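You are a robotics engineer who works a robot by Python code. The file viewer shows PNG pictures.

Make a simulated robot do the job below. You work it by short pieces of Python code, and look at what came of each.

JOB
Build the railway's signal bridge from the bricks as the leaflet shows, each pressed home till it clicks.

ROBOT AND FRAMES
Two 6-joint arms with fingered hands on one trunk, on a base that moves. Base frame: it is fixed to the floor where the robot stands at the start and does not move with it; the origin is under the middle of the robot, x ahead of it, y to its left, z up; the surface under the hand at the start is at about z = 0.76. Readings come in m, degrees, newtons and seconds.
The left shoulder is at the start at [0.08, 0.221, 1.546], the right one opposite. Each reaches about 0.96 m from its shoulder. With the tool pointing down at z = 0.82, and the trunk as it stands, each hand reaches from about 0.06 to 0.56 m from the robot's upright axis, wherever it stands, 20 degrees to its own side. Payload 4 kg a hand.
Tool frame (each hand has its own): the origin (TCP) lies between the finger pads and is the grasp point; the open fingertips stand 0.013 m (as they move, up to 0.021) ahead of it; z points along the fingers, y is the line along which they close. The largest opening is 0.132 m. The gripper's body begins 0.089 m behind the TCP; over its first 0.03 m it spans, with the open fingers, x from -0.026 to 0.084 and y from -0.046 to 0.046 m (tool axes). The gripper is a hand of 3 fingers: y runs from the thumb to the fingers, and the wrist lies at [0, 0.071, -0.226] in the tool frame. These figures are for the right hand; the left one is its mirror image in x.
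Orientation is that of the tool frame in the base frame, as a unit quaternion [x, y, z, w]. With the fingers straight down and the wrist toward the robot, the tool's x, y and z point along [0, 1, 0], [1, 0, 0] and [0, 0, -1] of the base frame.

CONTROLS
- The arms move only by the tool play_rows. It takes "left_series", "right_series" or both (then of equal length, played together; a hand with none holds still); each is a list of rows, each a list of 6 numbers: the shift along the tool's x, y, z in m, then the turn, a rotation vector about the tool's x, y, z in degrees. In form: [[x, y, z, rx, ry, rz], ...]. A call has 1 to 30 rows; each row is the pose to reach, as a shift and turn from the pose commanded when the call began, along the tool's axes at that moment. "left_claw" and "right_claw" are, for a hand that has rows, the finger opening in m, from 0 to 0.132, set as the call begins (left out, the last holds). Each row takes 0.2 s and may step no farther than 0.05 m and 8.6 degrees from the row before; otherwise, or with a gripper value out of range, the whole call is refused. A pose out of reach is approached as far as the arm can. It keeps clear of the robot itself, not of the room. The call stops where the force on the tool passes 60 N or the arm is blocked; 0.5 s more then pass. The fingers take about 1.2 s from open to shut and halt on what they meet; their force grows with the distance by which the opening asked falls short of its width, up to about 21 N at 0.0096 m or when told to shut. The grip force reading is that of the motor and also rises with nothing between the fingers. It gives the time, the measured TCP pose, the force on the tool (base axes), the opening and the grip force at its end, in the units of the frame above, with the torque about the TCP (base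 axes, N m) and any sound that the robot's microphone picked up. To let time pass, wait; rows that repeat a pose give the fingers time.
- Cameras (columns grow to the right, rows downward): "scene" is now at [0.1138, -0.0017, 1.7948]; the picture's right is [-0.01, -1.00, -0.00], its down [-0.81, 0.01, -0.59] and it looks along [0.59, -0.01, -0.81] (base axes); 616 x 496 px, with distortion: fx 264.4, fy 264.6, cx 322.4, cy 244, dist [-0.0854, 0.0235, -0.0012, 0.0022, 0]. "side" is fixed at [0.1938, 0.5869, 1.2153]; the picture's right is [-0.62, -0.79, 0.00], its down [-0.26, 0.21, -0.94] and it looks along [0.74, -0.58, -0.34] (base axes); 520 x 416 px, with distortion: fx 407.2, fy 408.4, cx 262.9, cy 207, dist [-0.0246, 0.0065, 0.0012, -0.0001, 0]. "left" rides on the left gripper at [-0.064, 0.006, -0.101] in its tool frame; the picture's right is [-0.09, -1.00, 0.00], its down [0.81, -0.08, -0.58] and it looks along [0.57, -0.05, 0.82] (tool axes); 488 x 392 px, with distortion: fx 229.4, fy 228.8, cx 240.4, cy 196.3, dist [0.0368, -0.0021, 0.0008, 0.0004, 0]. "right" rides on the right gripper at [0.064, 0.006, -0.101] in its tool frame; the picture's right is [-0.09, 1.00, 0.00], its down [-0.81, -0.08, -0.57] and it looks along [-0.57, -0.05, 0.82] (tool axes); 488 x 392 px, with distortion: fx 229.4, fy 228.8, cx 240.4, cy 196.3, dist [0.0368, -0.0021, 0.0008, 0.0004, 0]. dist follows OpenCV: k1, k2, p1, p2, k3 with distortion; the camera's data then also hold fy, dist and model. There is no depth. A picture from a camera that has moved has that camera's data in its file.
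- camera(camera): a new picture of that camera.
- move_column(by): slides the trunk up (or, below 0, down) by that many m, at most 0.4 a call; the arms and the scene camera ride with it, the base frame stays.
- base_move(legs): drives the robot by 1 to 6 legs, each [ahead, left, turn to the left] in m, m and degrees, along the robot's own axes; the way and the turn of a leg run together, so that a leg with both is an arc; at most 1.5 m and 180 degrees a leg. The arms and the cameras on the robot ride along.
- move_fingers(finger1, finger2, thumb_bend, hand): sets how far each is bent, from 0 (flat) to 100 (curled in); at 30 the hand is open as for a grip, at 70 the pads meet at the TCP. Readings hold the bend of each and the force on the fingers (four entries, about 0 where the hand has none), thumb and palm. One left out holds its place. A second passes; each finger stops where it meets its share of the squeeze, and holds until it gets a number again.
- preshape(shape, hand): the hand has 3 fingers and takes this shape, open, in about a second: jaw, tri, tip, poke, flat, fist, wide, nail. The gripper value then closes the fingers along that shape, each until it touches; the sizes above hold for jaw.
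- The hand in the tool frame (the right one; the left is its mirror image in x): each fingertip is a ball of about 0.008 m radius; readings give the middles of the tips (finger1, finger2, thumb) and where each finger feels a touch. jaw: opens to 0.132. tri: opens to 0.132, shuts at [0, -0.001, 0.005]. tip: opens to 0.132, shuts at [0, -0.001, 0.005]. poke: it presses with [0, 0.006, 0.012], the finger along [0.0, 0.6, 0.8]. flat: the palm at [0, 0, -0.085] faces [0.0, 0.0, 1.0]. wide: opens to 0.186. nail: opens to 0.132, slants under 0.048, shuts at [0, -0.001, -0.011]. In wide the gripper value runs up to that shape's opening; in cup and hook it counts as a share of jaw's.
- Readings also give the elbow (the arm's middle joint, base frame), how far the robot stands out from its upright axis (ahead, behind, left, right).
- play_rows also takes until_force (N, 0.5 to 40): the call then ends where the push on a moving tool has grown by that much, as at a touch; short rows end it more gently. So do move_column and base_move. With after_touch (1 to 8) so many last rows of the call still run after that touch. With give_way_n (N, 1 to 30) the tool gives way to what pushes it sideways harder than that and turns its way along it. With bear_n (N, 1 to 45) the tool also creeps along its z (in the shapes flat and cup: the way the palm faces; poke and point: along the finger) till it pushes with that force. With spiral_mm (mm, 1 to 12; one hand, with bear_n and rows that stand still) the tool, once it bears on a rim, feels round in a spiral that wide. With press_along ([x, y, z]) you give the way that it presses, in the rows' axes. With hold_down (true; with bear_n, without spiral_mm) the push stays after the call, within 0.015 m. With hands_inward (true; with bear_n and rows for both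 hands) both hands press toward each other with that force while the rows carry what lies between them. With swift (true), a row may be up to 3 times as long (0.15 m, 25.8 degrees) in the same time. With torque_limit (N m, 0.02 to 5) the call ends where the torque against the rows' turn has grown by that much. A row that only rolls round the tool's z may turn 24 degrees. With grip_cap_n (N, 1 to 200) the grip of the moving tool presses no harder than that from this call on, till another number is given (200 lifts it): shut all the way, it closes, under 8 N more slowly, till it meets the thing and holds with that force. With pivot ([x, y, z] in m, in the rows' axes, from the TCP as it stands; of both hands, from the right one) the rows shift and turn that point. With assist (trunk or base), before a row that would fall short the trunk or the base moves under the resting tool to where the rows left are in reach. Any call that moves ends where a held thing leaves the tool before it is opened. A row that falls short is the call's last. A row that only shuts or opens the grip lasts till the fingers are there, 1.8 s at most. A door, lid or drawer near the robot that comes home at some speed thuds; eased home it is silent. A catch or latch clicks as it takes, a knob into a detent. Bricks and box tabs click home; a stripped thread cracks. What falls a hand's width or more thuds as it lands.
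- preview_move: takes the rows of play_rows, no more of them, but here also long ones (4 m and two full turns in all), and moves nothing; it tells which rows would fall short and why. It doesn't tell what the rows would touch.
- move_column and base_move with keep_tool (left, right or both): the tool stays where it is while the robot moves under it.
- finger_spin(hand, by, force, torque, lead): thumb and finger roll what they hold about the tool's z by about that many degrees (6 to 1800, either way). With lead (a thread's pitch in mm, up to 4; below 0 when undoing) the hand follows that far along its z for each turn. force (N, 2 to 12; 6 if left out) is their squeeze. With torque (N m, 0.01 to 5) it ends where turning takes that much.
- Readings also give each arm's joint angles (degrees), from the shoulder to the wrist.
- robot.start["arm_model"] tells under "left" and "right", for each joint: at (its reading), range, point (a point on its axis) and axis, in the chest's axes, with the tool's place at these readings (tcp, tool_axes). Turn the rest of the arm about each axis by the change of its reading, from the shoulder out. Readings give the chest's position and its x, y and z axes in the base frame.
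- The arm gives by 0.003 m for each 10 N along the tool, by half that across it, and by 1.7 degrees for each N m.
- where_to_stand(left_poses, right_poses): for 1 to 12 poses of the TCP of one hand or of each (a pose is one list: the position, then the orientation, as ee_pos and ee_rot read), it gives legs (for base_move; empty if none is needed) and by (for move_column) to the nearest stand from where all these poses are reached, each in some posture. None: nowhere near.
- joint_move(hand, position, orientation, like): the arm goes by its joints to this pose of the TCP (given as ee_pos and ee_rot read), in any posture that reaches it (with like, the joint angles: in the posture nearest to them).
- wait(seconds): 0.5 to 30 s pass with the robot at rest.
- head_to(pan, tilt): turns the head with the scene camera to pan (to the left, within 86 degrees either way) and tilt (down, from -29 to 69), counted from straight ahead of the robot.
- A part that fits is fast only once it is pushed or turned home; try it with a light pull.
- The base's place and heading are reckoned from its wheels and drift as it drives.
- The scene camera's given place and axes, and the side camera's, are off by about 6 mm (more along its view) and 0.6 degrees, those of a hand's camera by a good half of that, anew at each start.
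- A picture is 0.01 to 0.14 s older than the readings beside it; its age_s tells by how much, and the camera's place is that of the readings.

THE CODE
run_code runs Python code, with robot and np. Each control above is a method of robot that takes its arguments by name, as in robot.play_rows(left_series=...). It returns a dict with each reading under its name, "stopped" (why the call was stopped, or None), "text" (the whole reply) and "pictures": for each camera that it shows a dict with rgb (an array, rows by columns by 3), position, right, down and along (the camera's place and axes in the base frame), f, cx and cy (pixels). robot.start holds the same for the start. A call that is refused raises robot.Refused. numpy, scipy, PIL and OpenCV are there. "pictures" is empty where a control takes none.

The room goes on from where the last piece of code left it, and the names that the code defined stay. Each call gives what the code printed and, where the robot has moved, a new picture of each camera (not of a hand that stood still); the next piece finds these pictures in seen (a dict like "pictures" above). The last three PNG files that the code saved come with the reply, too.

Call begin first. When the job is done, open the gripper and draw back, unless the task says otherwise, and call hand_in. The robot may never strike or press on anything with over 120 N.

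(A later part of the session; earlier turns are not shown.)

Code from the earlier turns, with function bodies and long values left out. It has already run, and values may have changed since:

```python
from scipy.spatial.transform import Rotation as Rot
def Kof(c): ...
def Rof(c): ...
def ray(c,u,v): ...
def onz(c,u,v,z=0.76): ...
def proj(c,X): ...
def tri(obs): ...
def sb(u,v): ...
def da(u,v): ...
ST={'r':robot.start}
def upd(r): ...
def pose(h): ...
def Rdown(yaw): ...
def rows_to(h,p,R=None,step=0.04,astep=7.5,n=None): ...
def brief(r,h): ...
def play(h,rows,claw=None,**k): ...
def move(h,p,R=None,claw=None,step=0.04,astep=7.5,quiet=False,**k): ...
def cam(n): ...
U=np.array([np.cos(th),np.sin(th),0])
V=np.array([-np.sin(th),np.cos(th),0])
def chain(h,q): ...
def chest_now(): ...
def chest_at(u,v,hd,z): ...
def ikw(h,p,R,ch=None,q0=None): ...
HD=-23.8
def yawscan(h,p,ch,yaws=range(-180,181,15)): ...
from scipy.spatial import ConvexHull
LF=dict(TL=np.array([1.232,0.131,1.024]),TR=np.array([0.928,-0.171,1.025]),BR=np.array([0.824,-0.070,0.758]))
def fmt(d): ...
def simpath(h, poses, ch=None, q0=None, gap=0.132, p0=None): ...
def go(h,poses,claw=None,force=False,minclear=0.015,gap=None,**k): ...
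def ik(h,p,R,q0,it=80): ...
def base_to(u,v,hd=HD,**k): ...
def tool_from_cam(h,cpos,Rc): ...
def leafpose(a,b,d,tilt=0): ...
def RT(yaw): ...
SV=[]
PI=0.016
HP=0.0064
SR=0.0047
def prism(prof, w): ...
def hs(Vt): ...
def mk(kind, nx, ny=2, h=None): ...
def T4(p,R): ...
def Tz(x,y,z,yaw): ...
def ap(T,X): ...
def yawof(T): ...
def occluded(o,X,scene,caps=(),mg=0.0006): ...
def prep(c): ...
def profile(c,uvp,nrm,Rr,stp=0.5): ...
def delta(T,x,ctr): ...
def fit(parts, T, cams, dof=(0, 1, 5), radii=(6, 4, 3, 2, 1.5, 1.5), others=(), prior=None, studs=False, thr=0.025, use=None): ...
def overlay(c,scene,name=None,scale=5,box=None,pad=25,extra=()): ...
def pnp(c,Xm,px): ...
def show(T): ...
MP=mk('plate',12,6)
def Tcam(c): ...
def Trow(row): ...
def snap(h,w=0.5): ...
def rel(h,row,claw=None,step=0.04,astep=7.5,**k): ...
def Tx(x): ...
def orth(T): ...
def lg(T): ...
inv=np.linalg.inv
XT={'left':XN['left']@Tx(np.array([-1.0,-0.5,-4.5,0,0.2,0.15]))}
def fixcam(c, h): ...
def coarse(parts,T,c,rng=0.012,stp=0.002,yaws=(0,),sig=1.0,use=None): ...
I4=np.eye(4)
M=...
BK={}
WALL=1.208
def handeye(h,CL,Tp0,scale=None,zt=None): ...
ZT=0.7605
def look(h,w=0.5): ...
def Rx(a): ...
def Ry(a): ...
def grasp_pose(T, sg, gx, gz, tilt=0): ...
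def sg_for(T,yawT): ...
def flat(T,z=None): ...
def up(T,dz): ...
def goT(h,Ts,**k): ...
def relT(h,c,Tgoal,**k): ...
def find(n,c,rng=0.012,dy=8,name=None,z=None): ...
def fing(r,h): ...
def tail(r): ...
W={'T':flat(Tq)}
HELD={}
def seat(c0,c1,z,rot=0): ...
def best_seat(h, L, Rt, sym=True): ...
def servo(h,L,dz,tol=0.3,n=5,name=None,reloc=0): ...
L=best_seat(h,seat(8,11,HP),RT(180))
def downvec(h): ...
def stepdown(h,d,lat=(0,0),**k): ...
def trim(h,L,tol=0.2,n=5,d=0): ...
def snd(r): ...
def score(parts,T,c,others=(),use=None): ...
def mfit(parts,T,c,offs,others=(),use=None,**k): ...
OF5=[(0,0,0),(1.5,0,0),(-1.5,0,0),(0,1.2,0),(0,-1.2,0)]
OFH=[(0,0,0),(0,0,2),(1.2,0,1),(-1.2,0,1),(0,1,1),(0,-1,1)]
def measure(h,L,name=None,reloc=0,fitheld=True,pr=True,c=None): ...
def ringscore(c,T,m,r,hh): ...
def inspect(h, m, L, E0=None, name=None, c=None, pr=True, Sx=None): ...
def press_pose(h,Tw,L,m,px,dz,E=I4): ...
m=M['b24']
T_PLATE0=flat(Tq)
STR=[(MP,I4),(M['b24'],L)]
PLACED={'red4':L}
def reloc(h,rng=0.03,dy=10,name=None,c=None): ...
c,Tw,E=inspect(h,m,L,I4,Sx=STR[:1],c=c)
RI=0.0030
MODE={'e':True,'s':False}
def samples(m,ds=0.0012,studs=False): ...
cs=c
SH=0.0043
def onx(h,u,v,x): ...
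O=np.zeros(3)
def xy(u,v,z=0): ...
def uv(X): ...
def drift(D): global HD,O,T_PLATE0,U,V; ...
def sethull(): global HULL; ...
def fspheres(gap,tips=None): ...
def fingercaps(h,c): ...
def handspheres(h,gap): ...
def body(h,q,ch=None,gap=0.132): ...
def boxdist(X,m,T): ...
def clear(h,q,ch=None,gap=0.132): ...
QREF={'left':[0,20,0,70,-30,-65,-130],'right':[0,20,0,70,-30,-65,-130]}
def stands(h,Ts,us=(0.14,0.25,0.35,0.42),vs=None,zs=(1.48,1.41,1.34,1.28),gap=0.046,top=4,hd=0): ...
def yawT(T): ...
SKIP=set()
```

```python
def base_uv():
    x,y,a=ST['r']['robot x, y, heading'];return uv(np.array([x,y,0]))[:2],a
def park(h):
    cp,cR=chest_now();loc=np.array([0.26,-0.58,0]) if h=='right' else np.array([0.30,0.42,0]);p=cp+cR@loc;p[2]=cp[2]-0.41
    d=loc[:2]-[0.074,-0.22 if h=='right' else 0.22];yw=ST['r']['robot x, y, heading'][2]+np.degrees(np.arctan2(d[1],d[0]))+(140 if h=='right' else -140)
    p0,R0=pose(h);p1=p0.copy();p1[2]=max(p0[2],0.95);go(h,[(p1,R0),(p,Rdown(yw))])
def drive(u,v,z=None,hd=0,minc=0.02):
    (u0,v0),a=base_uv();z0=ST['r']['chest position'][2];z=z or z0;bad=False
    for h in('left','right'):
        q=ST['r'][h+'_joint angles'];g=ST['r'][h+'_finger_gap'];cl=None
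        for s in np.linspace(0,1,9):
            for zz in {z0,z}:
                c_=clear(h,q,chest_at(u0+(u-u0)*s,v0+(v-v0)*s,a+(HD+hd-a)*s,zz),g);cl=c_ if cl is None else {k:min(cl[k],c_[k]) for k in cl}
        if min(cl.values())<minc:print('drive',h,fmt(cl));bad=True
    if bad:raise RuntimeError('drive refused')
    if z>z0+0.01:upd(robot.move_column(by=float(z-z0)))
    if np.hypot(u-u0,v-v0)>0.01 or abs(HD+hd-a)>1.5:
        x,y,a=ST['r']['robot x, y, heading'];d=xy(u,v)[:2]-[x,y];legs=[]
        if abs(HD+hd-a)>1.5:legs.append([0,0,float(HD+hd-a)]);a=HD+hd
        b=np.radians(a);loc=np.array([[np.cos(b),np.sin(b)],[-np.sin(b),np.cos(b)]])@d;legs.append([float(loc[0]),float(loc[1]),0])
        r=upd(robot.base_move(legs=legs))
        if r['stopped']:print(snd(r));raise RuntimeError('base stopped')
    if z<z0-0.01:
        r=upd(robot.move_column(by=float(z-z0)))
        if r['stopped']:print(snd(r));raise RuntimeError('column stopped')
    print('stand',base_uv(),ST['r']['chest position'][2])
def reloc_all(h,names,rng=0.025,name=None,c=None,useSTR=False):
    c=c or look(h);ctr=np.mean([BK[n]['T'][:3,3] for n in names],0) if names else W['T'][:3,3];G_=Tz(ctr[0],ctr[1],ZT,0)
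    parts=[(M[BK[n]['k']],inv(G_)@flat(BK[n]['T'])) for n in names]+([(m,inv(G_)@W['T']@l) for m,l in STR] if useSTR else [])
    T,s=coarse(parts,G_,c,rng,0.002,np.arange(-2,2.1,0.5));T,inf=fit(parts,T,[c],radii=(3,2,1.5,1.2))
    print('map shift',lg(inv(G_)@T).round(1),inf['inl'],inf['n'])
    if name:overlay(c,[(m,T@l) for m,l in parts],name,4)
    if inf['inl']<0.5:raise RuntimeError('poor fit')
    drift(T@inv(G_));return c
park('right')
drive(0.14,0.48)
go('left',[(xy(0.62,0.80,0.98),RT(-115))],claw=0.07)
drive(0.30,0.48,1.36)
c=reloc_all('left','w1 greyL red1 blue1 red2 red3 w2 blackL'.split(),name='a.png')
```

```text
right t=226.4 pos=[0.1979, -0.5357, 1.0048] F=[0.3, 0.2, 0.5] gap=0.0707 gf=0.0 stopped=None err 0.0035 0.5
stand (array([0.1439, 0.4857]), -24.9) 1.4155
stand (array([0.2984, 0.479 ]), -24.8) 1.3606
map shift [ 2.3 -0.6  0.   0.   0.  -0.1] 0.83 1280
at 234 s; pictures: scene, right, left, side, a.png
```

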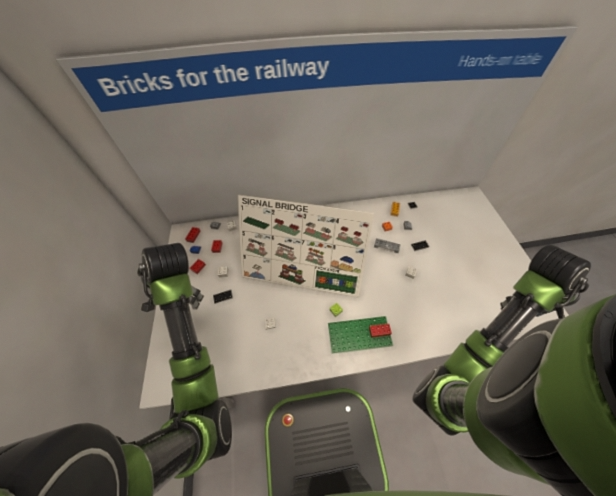

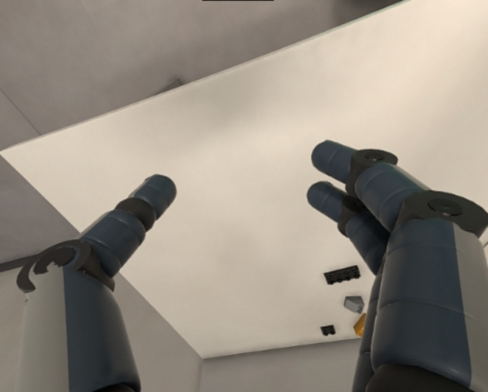

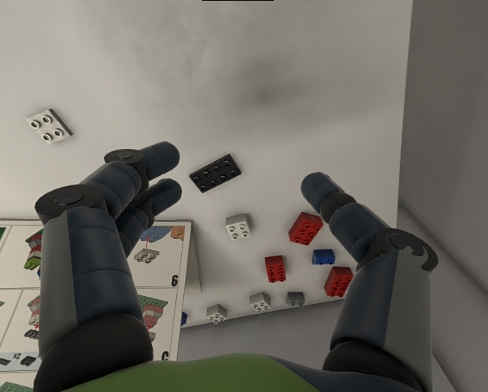

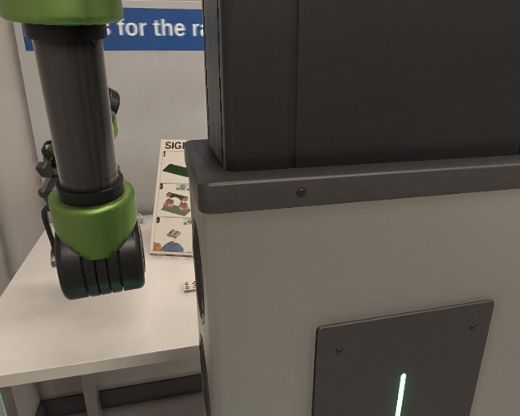

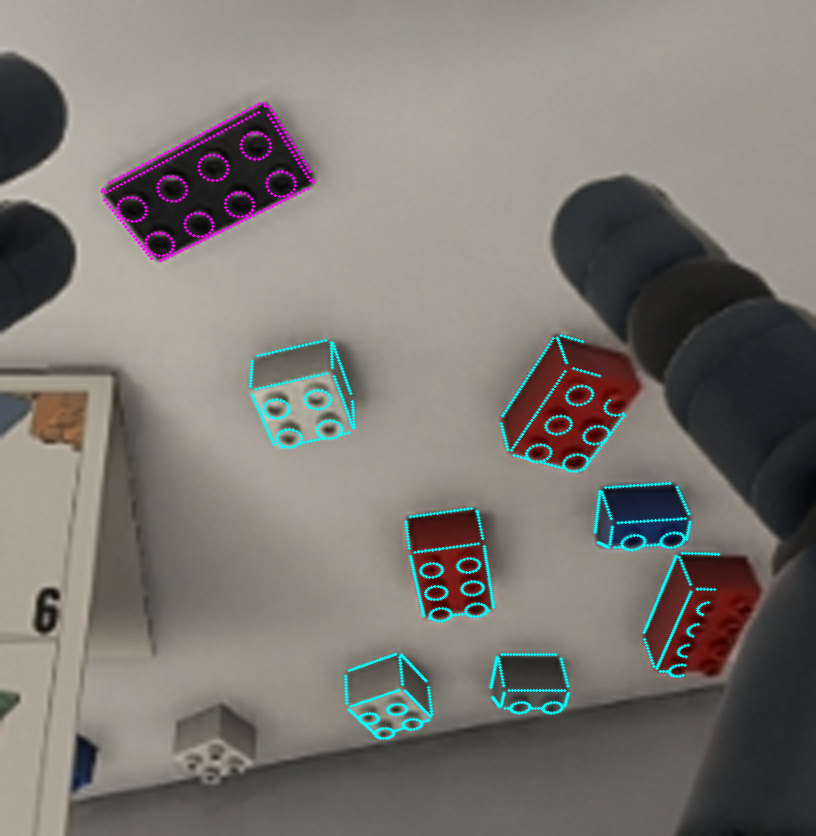

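```python
def go(h,poses,claw=None,force=False,minclear=0.012,gap=None,minb=0.002,**k):
    g=gap if gap is not None else (claw if claw is not None else ST['r'][h+'_finger_gap'])
    ok,mm,cl,q,w=simpath(h,poses,gap=g)
    bad=(not ok) or min(cl['leaf'],cl['back'],cl['wall'])<minclear or cl['bricks']<minb or cl['table']<-0.001
    if bad:
        print('PATH CHECK',h,ok,round(mm,1),fmt(cl),q,w)
        if not force:raise RuntimeError('path refused')
    for p,R in poses:
        r=move(h,p,R,claw,quiet=True,**k)
        if r['stopped']:raise RuntimeError('stopped '+str(r['stopped']))
    return r
def move(h,p,R=None,claw=None,step=0.04,astep=7.5,quiet=False,**k):
    if R is None:R=pose(h)[1]
    while True:
        rows=rows_to(h,p,R,step,astep)
        r=play(h,rows[:30],claw,**k)
        if len(rows)<=30 or r['stopped']:break
    p1,R1=pose(h)
    e=np.linalg.norm(p1-p);ea=np.degrees(Rot.from_matrix(R1.T@R).magnitude())
    if not quiet or r['stopped'] or e>0.007 or snd(r):print(brief(r,h),'err %.4f %.1f'%(e,ea),snd(r))
    return r
PK={}
def hover(h,n,yw,gx=0,gz=0.0135,tilt=0,dz=0.06,gap=0.046,via=(),name='a.png',rng=0.012,back=0,**k):
    T=flat(BK[n]['T'])
    if BK[n]['k'] in('b22','p22'):
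        T=max([T,T@Tz(0,0,0,90)],key=lambda t:abs(t[:3,1]@RT(yw)[:,1]));BK[n]['T']=T
    sg=sg_for(T,yw);PK[h]=dict(n=n,sg=sg,gx=gx,gz=gz,tilt=tilt,gap=gap)
    Tg=grasp_pose(T,sg,gx,gz,tilt)
    goT(h,list(via)+[T4(-U*back,np.eye(3))@up(Tg,dz)],claw=gap,**k)
    c=look(h);T,inf=find(n,c,rng,name=name)
    if inf['inl']<0.55:raise RuntimeError('poor fit')
    BK[n]['T']=T;return c
def gp(h,T):p=PK[h];return grasp_pose(T,p['sg'],p['gx'],p['gz'],p['tilt'])
def grab(h,c,lift=0.05,name='b.png',minclear=0.008,close=None,mid=0.022,tol=0.8,**ck):
    p=PK[h];n=p['n'];m=M[BK[n]['k']];T=BK[n]['T'];SKIP.add(n)
    Tg=gp(h,T);ok,mm,cl,q,w=simpath(h,[(t[:3,3],t[:3,:3]) for t in(up(Tg,mid),Tg)],gap=p['gap']);SKIP.discard(n)
    if not ok or min(cl['leaf'],cl['back'])<minclear or cl['bricks']<0.001:print(ok,fmt(cl));raise RuntimeError('grasp refused')
    relT(h,c,up(Tg,mid),step=0.012)
    for dz in (0.004,0,0):
        c=look(h);T,inf=find(n,c,0.003,2) if dz else mfit([(m,I4)],flat(T),c,OF5[:3],dof=(0,1,2,5),radii=(3,2,1.5,1.2),prior=[9,9,0.1,9,9,30])
        if inf['inl']<0.5:overlay(c,[(m,T)],name,7,pad=35);raise RuntimeError('poor fit')
        BK[n]['T']=T;Tg=gp(h,T);e=lg(inv(c['tool'])@Tg)
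        if dz==0 and np.abs(e[:3]).max()<tol:break
        r=relT(h,c,up(Tg,dz),step=0.006)
        if r['stopped']:raise RuntimeError(str(snd(r)))
    print('at grasp',e.round(1),r[h+'_ft_force'])
    r=close() if close else play(h,[[0]*6]*5,0.0,**ck);print(fing(r,h),snd(r))
    TH=inv(Tg)@T
    v=pose(h)[1].T@[0,0,lift];r=rel(h,np.r_[v,0,0,0],step=0.01)
    c=look(h);Th,inf=mfit([(m,I4)],c['tool']@TH,c,OFH+[(0,0,-2)],dof=range(6),radii=(4,3,2,1.5,1.2),prior=[3,3,1,3,3,3])
    print('held',lg(inv(c['tool'])@gp(h,Th)).round(2),inf['inl'],inf['n'],ST['r'][h+'_finger_gap'],snd(r))
    if name:overlay(c,[(m,Th)],name,7,pad=35)
    if inf['inl']<0.5 or ST['r'][h+'_finger_gap']<0.02:raise RuntimeError('not held well')
    HELD[h]=dict(n=n,m=m,TH=inv(c['tool'])@Th,k=BK[n]['k']);BK.pop(n)
drive(0.42,0.50,1.34)
c=hover('left','red1',-110,gz=0.0145,back=0.015)
```

```text
stand (array([0.4223, 0.4986]), -25.2) 1.3404
red1 uvz=[1.1312 0.8572 0.7605] tilt=[0. 0.] yawT=156.80 1.0 204 moved 2.2 mm
at 240 s; pictures: scene, right, left, side, a.png
```

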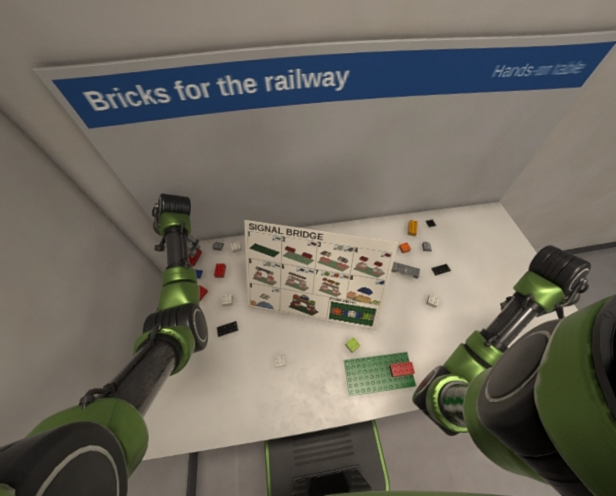

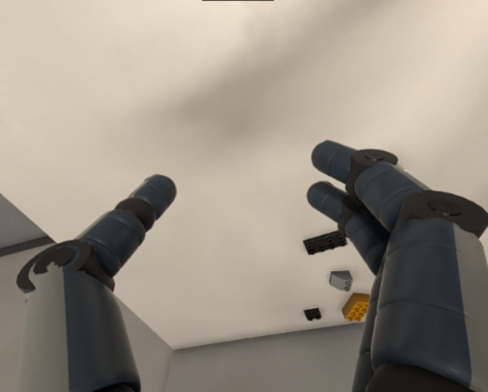

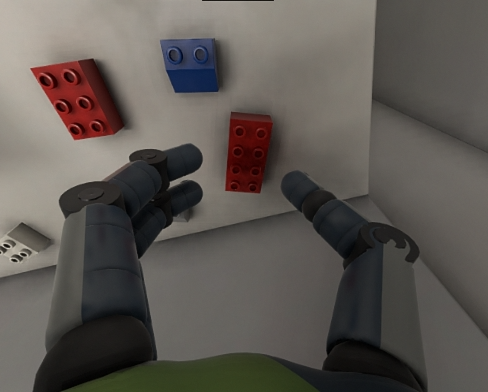

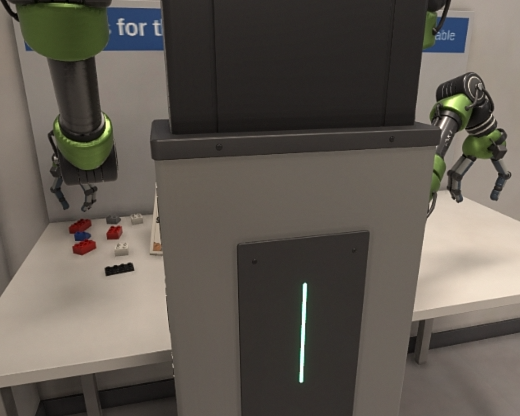

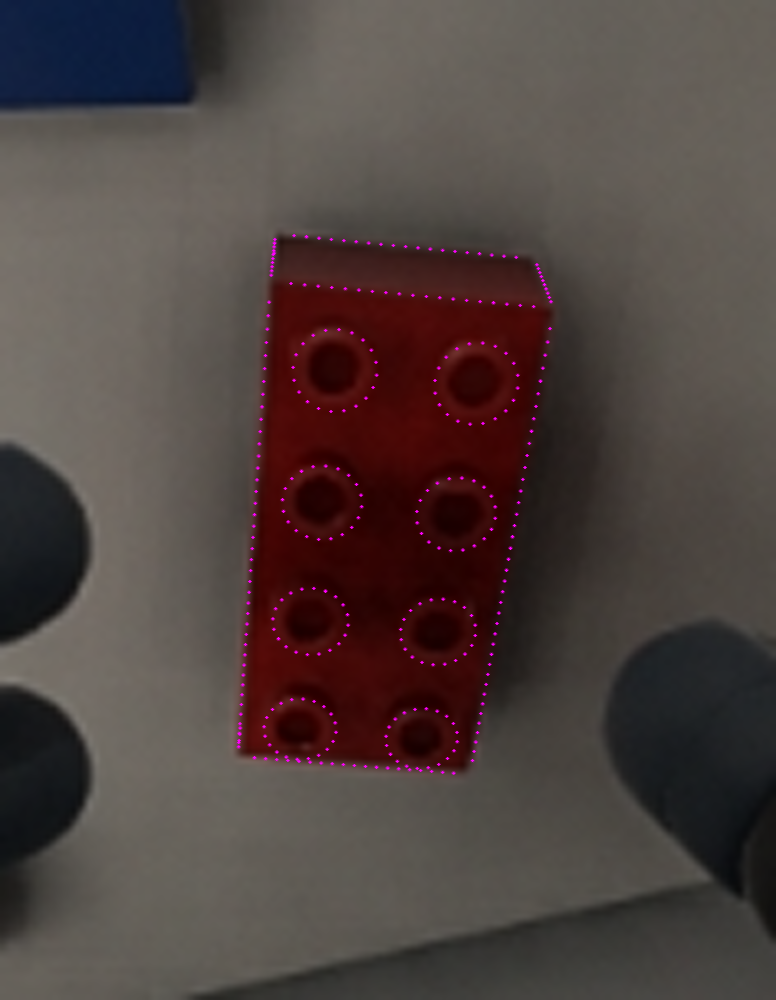

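```python
for px in [(176,237),(260,218),(366,195),(20,273)]:print('wall',uv(onz(c,*px,ZT)))
for n_ in('blue1','red3'):
    T_,i_=find(n_,c,0.006,4);BK[n_]['T']=T_
grab('left',c)
```

```text
wall [1.2094 0.7499 0.7605]
wall [1.2116 0.849  0.7605]
wall [1.2147 0.9575 0.7605]
wall [1.2046 0.5389 0.7605]
blue1 uvz=[1.0584 0.8407 0.7605] tilt=[0. 0.] yawT=-15.64 0.76 188 moved 2.2 mm
red3 uvz=[1.0548 0.7566 0.7605] tilt=[0. 0.] yawT=171.06 0.86 211 moved 1.9 mm
red1 uvz=[1.131  0.8571 0.7605] tilt=[0. 0.] yawT=156.72 0.83 193 moved 0.2 mm
at grasp [-0.4 -1.1 -0.3 -0.1  0.1  0.1] [-0.6, 0.1, -0.3]
gap=0.0283 gf=21.2 ff=[10.5, 10.4, 0.0, 0.0, 20.9, 0.0] tips=[[-0.0126, 0.0218, 0.0052], [0.0122, 0.022, 0.0045], [0.0003, -0.0209, 0.0029]] F=[0.4, -0.5, -0.8] []
held [ 1.22  1.22  0.44  2.09 -0.25  0.12] 0.99 150 0.0283 []
at 249 s; pictures: scene, left, side, b.png
```

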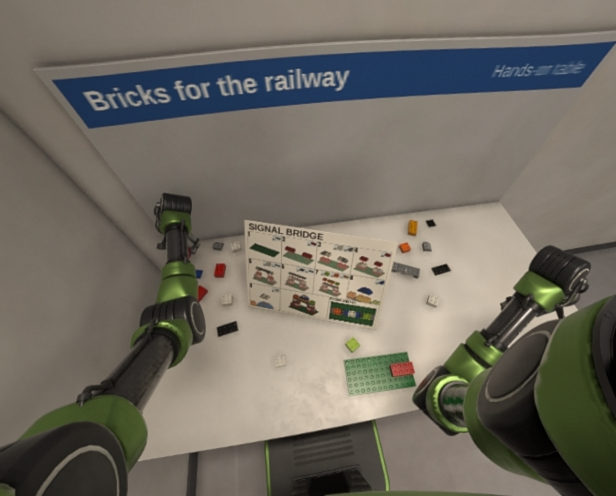

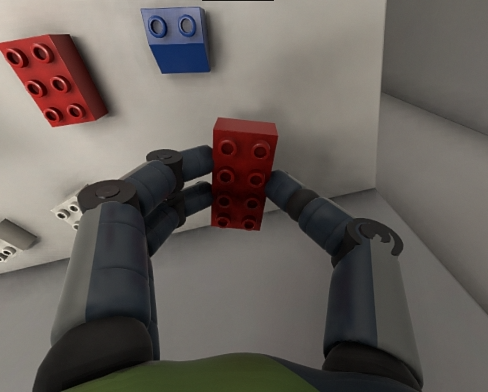

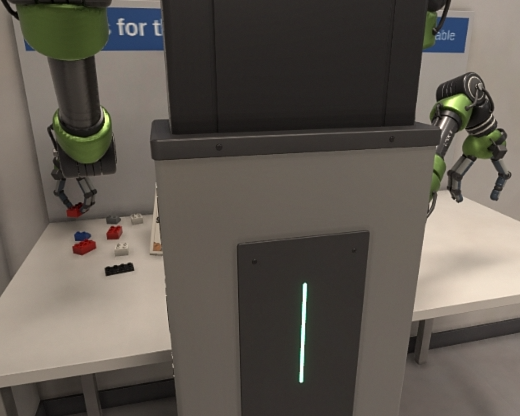

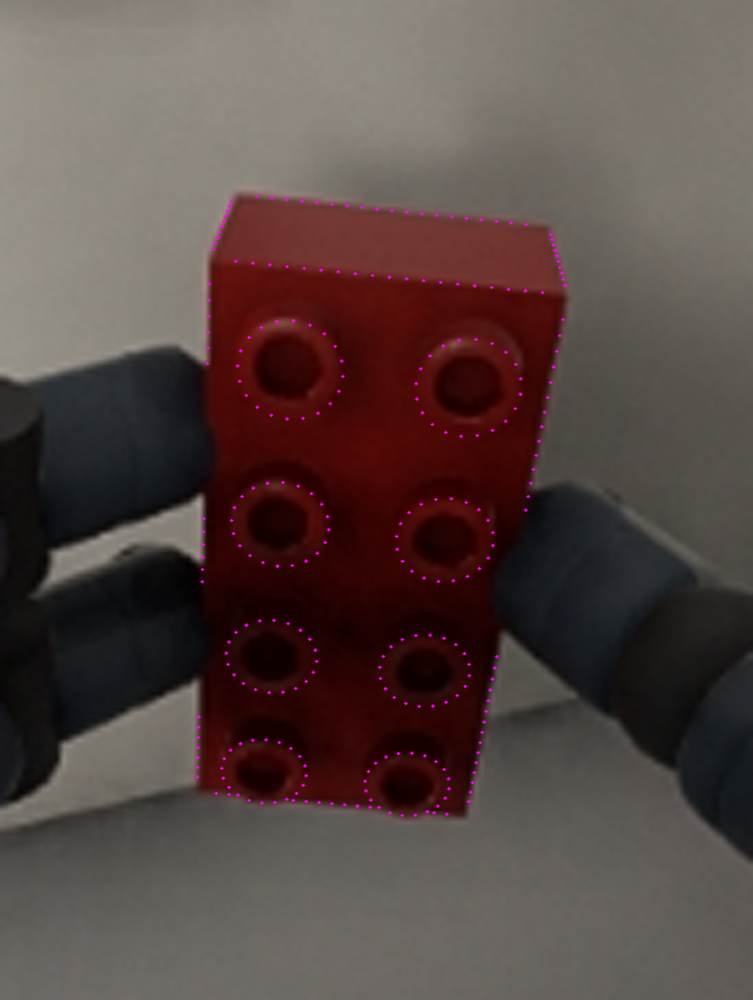

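```python
def approach(h,L,sym=True,via=(),hi=0.04,rng=0.02,name='a.png'):
    Rt=RT(180);L=best_seat(h,L,Rt,sym);H=HELD[h]
    goal=W['T']@L@Tz(0,0,hi,0)@inv(H['TH'])
    if abs(yawT(goal))<150:raise RuntimeError('wrong way round')
    goT(h,list(via)+[goal],minb=0.01)
    c=look(h);T0=W['T'].copy()
    Tw,s=coarse(STR,flat(T0),c,rng,0.002,np.arange(-3,3.1,0.75));W['T']=Tw
    c,Tw,Th,e=measure(h,L,name,c=c);D=W['T']@inv(T0);W['T']=T0;drift(D);print('map shift',lg(inv(T0)@D@T0).round(1))
    H['L']=L;return L
def raycorr(c,Tw,Th,L,e,b):
    # lateral error if the held piece really lies b mm lower along the view ray
    d=inv(Tw@L)[:3,:3]@(Th[:3,3]-c['position']);return e[:2]+d[:2]/abs(d[2])*b
BIAS={'left':0.3,'right':0.8}
def measure(h,L,name=None,reloc=0,fitheld=True,pr=True,c=None):
    c=c or look(h);H=HELD[h];Th=c['tool']@H['TH'];Tw=W['T']
    Tw,i1=mfit(STR,Tw,c,OF5,dof=range(6),radii=(3,2,1.5,1.2),others=[(H['m'],Th)],prior=[5,5,2,0.05,0.05,3]);i2={'inl':1,'d':0}
    if fitheld:
        Th,i2=mfit([(H['m'],I4)],Th,c,OFH if fitheld==2 else OFH[:1],dof=range(6),radii=(3,2,1.5,1.2) if fitheld==2 else (2,1.5,1.2),others=[(m,Tw@l) for m,l in STR],prior=[3,3,2,2,2,2] if fitheld==2 else [0.5,0.5,0.15,0.3,0.3,0.5])
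    E=inv(Tw@L)@Th;e=lg(E)
    if pr:print('err',e.round(2),'inl',i1['inl'],i1['n'],i2['inl'],'zpl %.4f'%Tw[2,3],'F',ST['r'].get(h+'_mean force',ST['r'][h+'_ft_force']))
    bad=i1['inl']<0.5 or i2['inl']<0.4
    if name or bad:overlay(c,[(m,Tw@l) for m,l in STR]+[(H['m'],Th)],name or 'bad.png',4.5,box=(130,30,370,290))
    if bad:raise RuntimeError('poor fit')
    H['TH']=inv(c['tool'])@Th;W['T']=flat(Tw)
    return c,Tw,Th,e
def servo(h,dz=0.008,n=5,name=None):
    L=HELD[h]['L']
    for i in range(n+1):
        c,Tw,Th,e=measure(h,L,name);lat=raycorr(c,Tw,Th,L,e,BIAS[h])
        if (np.abs(lat).max()<0.5 and abs(e[2]-dz*1e3)<1.2 and abs(e[5])<0.35 and np.abs(e[3:5]).max()<0.7) or i==n:break
        o=(e[:2]-lat)*1e-3;d=dz if e[2]<dz*1e3+15 or np.abs(lat).max()<2.5 else dz+0.006
        relT(h,c,Tw@L@Tz(o[0],o[1],d,0)@inv(HELD[h]['TH']),step=0.008)
    return e
def touch(h,name=None,tol=0.3,n=14,zc=5.0):
    L=HELD[h]['L'];F0=np.array(upd(robot.wait(seconds=1.0))[h+'_mean force']);HELD[h]['F0']=F0
    c,Tw,Th,e=measure(h,L,pr=False)
    for i in range(n):
        lat=raycorr(c,Tw,Th,L,e,BIAS[h]);off=np.abs(lat).max()
        d=0.0 if (off>tol and e[2]<zc+1.5) else 0.001
        r=stepdown(h,d,-lat*0.8e-3 if off>0.12 else (0,0));Fz=r[h+'_mean force'][2]-F0[2]
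        c,Tw,Th,e=measure(h,L,name)
        if snd(r):print(snd(r))
        if Fz>2.0:break
    print('touch at',e[2].round(2),'lat',raycorr(c,Tw,Th,L,e,BIAS[h]).round(2),'lat if on stud tops',raycorr(c,Tw,Th,L,e,e[2]-4.0).round(2));return e
h='left'
go(h,[(xy(0.88,0.82,0.90),RT(-125))])
drive(0.14,0.42,1.41)
L=approach(h,seat(0,3,HP),via=[T4(xy(0.62,0.55,0.93),RT(-150))])
e=servo(h,name='b.png')
```

```text
stand (array([0.1398, 0.4232]), -25.5) 1.4095
err [ 2.87 -0.72 40.94  0.05 -0.19  0.4 ] inl 0.91 500 0.83 zpl 0.7604 F [-0.05, -0.18, -0.42]
map shift [ 2.1 -3.2  0.   0.   0.  -0.4]
err [ 3.25 -0.77 40.01  0.07 -0.15  0.46] inl 0.94 511 0.82 zpl 0.7604 F [0.07, 0.02, -0.06]
err [ 0.03 -0.93 14.59 -0.08  0.05  0.06] inl 0.97 529 0.92 zpl 0.7600 F [0.16, -0.01, 0.04]
err [ 0.37 -0.24  7.65  0.11 -0.08  0.01] inl 0.96 526 0.92 zpl 0.7603 F [0.05, -0.07, 0.09]
at 262 s; pictures: scene, right, left, side, a.png, b.png
```

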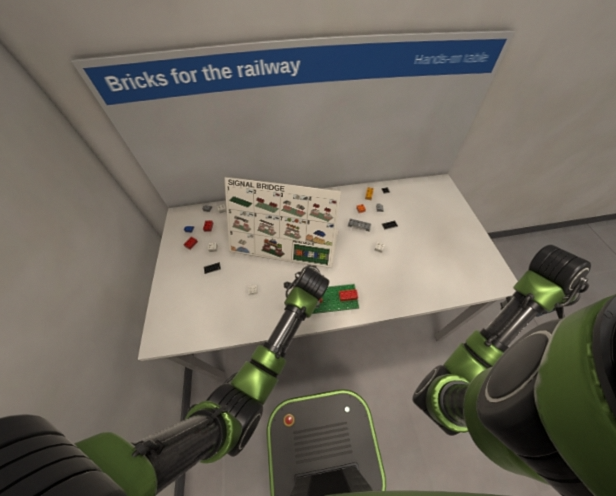

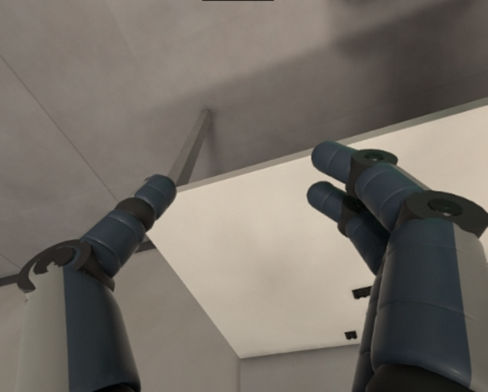

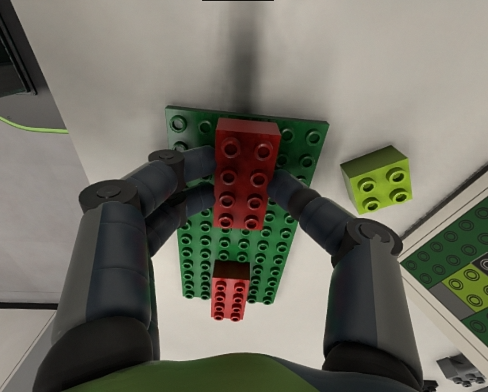

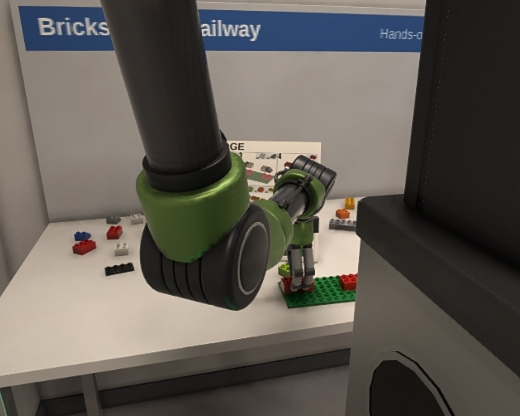

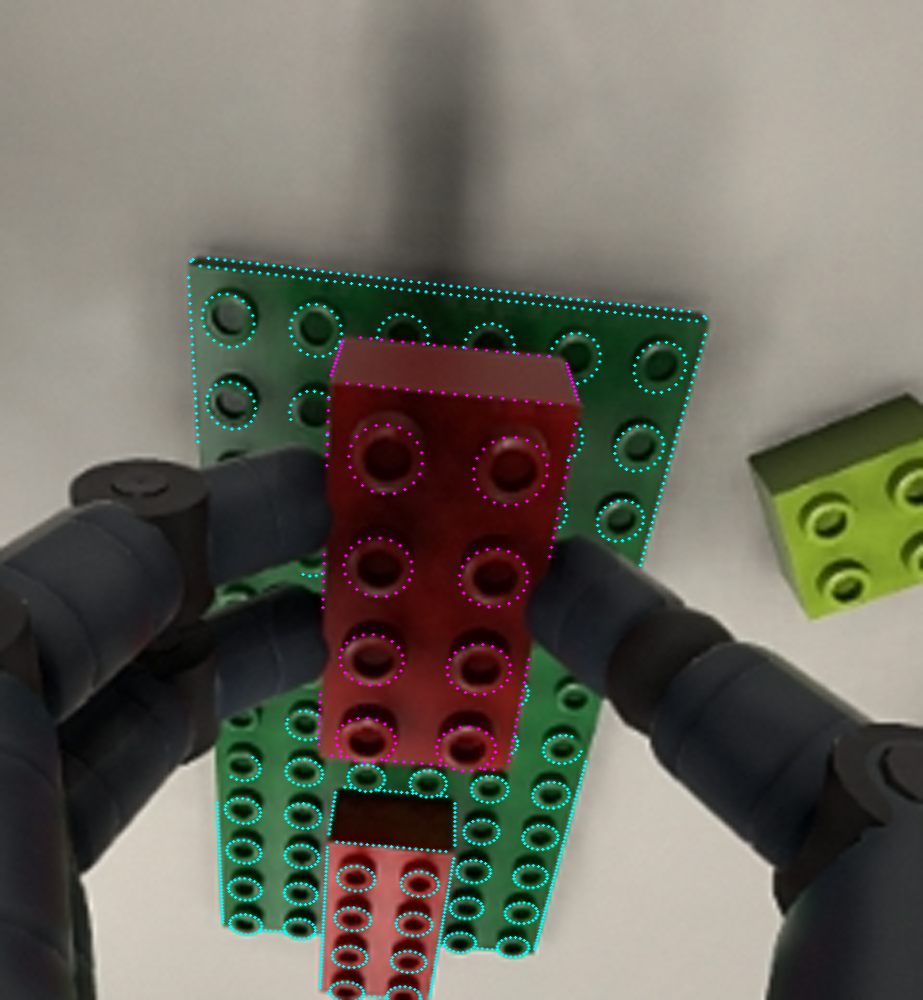

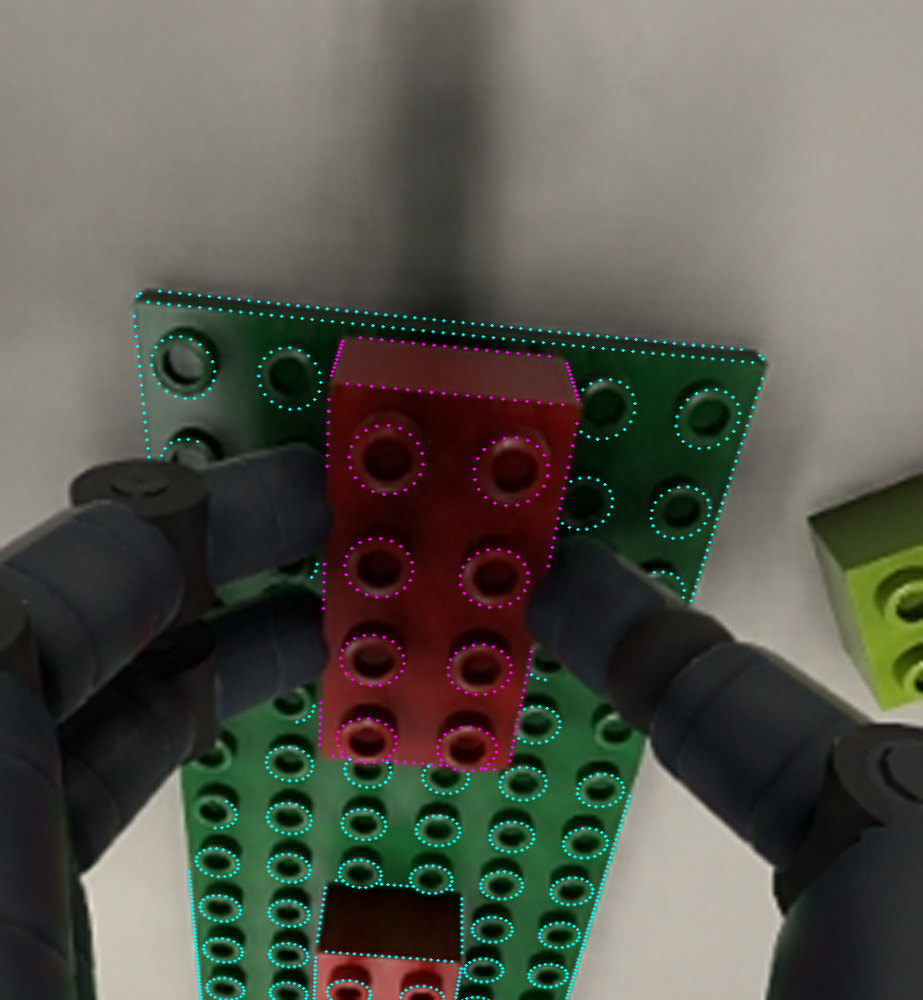

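```python
e=touch(h)
def push(h,F,n=12,name=None,**k):
    r=play(h,[[0]*6]*n,bear_n=F,press_along=list(map(float,downvec(h))),**k);print('push',F,snd(r),r[h+'_mean force'],r[h+'_finger_gap'])
    c,Tw,Th,e=measure(h,HELD[h]['L'],name,fitheld=2);return r,e
r,e=push(h,16,name='a.png')
```

```text
err [-0.37 -0.07  6.74  0.23 -0.14 -0.03] inl 0.96 524 0.93 zpl 0.7603 F [0.27, 0.18, -0.29]
err [ 0.22 -0.06  5.52  0.28 -0.15 -0.06] inl 0.95 519 0.93 zpl 0.7604 F [-0.13, -0.03, 0.09]
err [ 0.55 -0.04  4.76  0.3  -0.12 -0.06] inl 0.97 529 0.95 zpl 0.7603 F [-0.23, 0.49, -0.09]
err [-0.26 -0.94  5.09  0.34 -0.14 -0.02] inl 0.94 525 0.96 zpl 0.7601 F [0.28, 0.1, -0.23]
err [ 0.4   0.39  4.62  0.37 -0.21 -0.01] inl 0.97 530 0.93 zpl 0.7603 F [-0.11, -0.06, -0.28]
err [ 0.4   0.38  4.68  0.42 -0.22 -0.02] inl 0.97 530 0.95 zpl 0.7602 F [-0.37, -0.04, 0.02]
err [-0.31  0.49  4.91  0.45 -0.17 -0.06] inl 0.95 528 0.91 zpl 0.7599 F [0.22, 0.1, -0.22]
err [ 0.27 -0.24  5.48  0.48 -0.2  -0.08] inl 0.95 522 0.96 zpl 0.7610 F [-0.28, 0.07, -0.18]
err [ 0.65 -0.2   4.75  0.56 -0.22 -0.08] inl 0.94 517 0.99 zpl 0.7609 F [-0.11, 0.2, -0.36]
err [ 0.06 -0.25  4.06  0.61 -0.25 -0.16] inl 0.94 519 0.99 zpl 0.7599 F [-0.09, 0.45, 0.05]
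err [ 0.17 -0.08  3.76  0.62 -0.26  0.01] inl 0.95 522 0.97 zpl 0.7599 F [0.16, -0.41, 0.54]
err [ 0.08 -0.08  3.56  0.62 -0.24  0.03] inl 0.94 518 0.97 zpl 0.7598 F [0.79, 0.53, 1.94]
err [-0.04 -0.15  2.86  0.63 -0.11  0.01] inl 0.95 524 0.96 zpl 0.7600 F [-0.52, 0.46, 6.05]
touch at 2.86 lat [-0.2  -0.16] lat if on stud tops [ 0.6  -0.12]
push 16 [] [-1.7, 2.9, 14.35] 0.0287
err [ 0.12 -0.08  2.93  0.52 -0.37  0.06] inl 0.94 517 0.99 zpl 0.7601 F [-1.3, 2.99, 16.2]
at 285 s; pictures: scene, left, side, a.png
```

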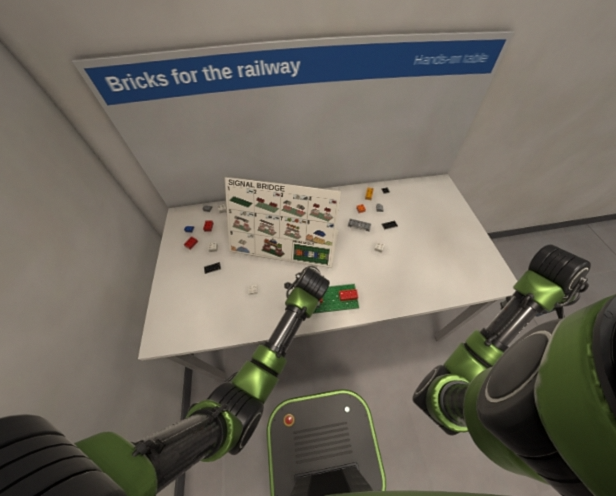

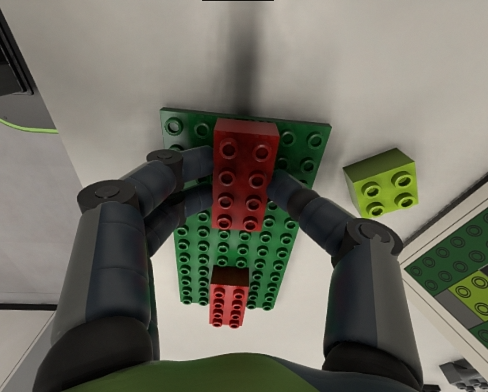

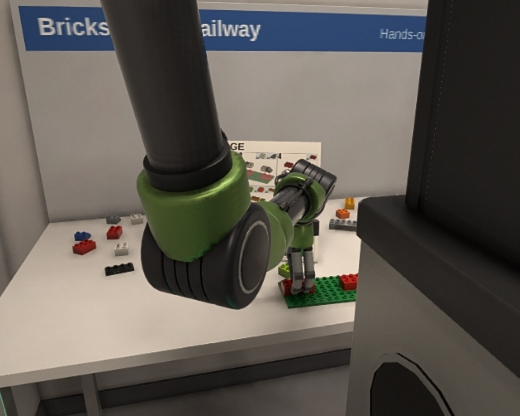

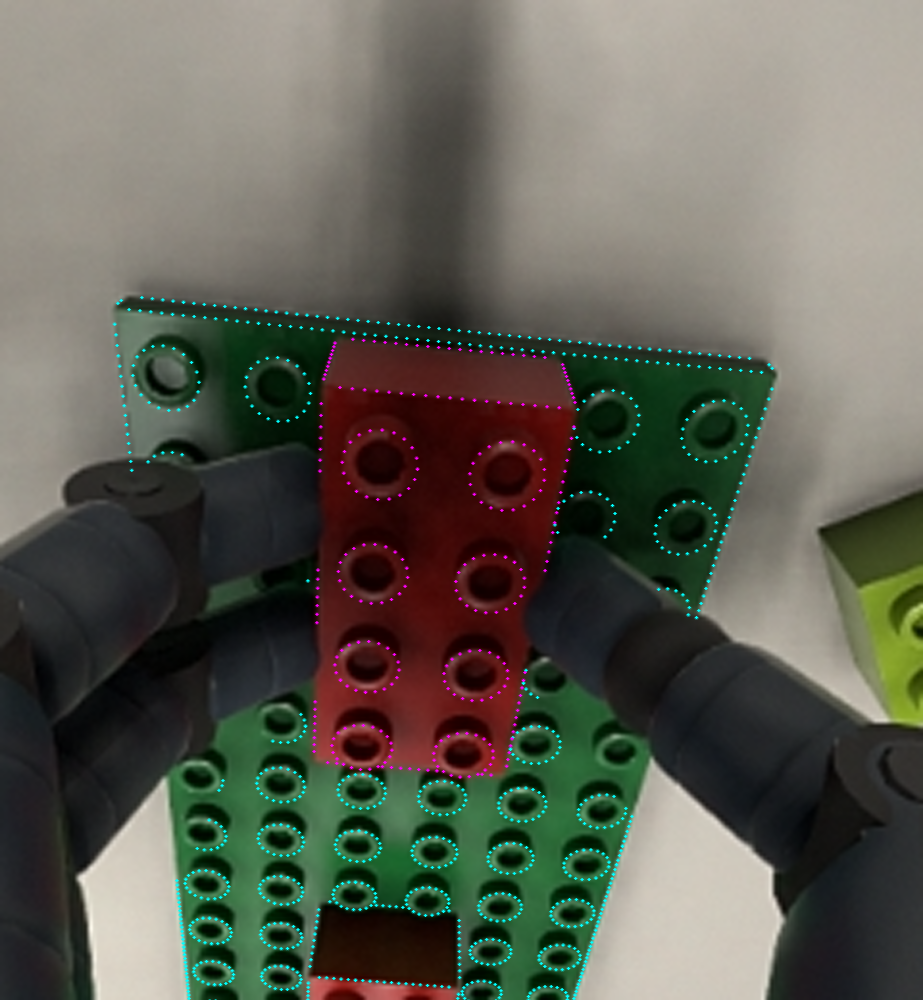

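```python
BIAS={'left':0.15,'right':1.2}
def vert(h,dz,**k):return rel(h,np.r_[pose(h)[1].T@[0,0,dz],0,0,0],step=k.pop('step',0.01),**k)
def unload(h,lim=2.5):
    for i in range(4):
        r=upd(robot.wait(seconds=0.6));Fz=r[h+'_mean force'][2]
        if Fz<lim:break
        r=vert(h,(Fz-1)*0.00031)
        if snd(r):print(snd(r))
    return Fz
def release(h,lift=0.04,gap=0.042):
    Fz=unload(h);r=play(h,[[0]*6]*4,gap);print('released at',Fz,snd(r),r[h+'_mean force'],r[h+'_finger_gap']);r=vert(h,lift)
    if snd(r):print(snd(r))
def wfit(h,m,L,E,c=None):
    c=c or look(h);Tw,i1=mfit(STR,W['T'],c,OF5,dof=range(6),radii=(3,2,1.5,1.2),others=[(m,W['T']@L@E)] if m is not None else [],prior=[5,5,2,0.05,0.05,3])
    if i1['inl']<0.5:overlay(c,[(a,Tw@l) for a,l in STR],'bad.png',4.5);raise RuntimeError('poor fit')
    W['T']=flat(Tw);return c,Tw
def press_top(h,m,L,E,px=0,Fs=(36,),hz=0.0035,top=None):
    # fingers must be well above the piece
    if ST['r'][h+'_finger_gap']>0.005:r=play(h,[[0]*6]*4,0.0)
    def goal(Tw,dz):
        T=Tw@L;return grasp_pose(T,sg_for(T,yawT(T4(*pose(h)))),px,(top if top is not None else m['h']+SH)+0.006+hz+dz)
    for dz in (0.008,0.002):
        c,Tw=wfit(h,m,L,E);r=relT(h,c,goal(Tw,dz),step=0.008)
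    c,Tw=wfit(h,m,L,E);print('press offset',lg(inv(c['tool'])@goal(Tw,0)).round(1),ST['r'][h+'_mean force'])
    clicked=False
    for F in Fs:
        r=play(h,[[0]*6]*14,bear_n=F);print('press',F,snd(r),r[h+'_mean force'],r[h+'_ee_pos'][2]);clicked|=any('click' in s for s in snd(r))
        if clicked:break
    unload(h);r=vert(h,0.035)
    if snd(r):print(snd(r))
    return clicked
def commit(h,clicked,name='a.png',gap=0.06):
    H=HELD[h]
    if ST['r'][h+'_finger_gap']<0.02:play(h,[[0]*6]*4,gap)
    c,Tw,E=inspect(h,H['m'],H['L'],I4,name)
    if clicked:STR.append((H['m'],H['L']));PLACED[H['n']]=H['L'];print('placed',H['n'],len(PLACED),'plate from start %.1f mm'%(1e3*np.linalg.norm((W['T']-T_PLATE0)[:2,3])))
    return E
release(h);H=HELD[h]
c,Tw,E=inspect(h,H['m'],H['L'],Tx(e))
assert np.abs(lg(E)[:2]).max()<1
ck=press_top(h,H['m'],H['L'],E)
E=commit(h,ck)
```

```text
released at 1.73 [] [-0.01, -0.48, 0.89] 0.0425
seat err [ 0.2   0.07  3.11  1.07 -0.3  -0.13] inl 0.87 0.96 193
press offset [ 0.6  0.4  2.1 -0.2  0.  -0. ] [0.36, 0.21, 0.16]
press 36 ['heard: click'] [0.53, 4.49, 27.95] 0.7985
seat err [-0.1   0.12 -0.23  0.25  0.34 -0.04] inl 0.92 0.92 193
placed red1 2 plate from start 23.4 mm
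at 309 s; pictures: scene, left, side, a.png
```

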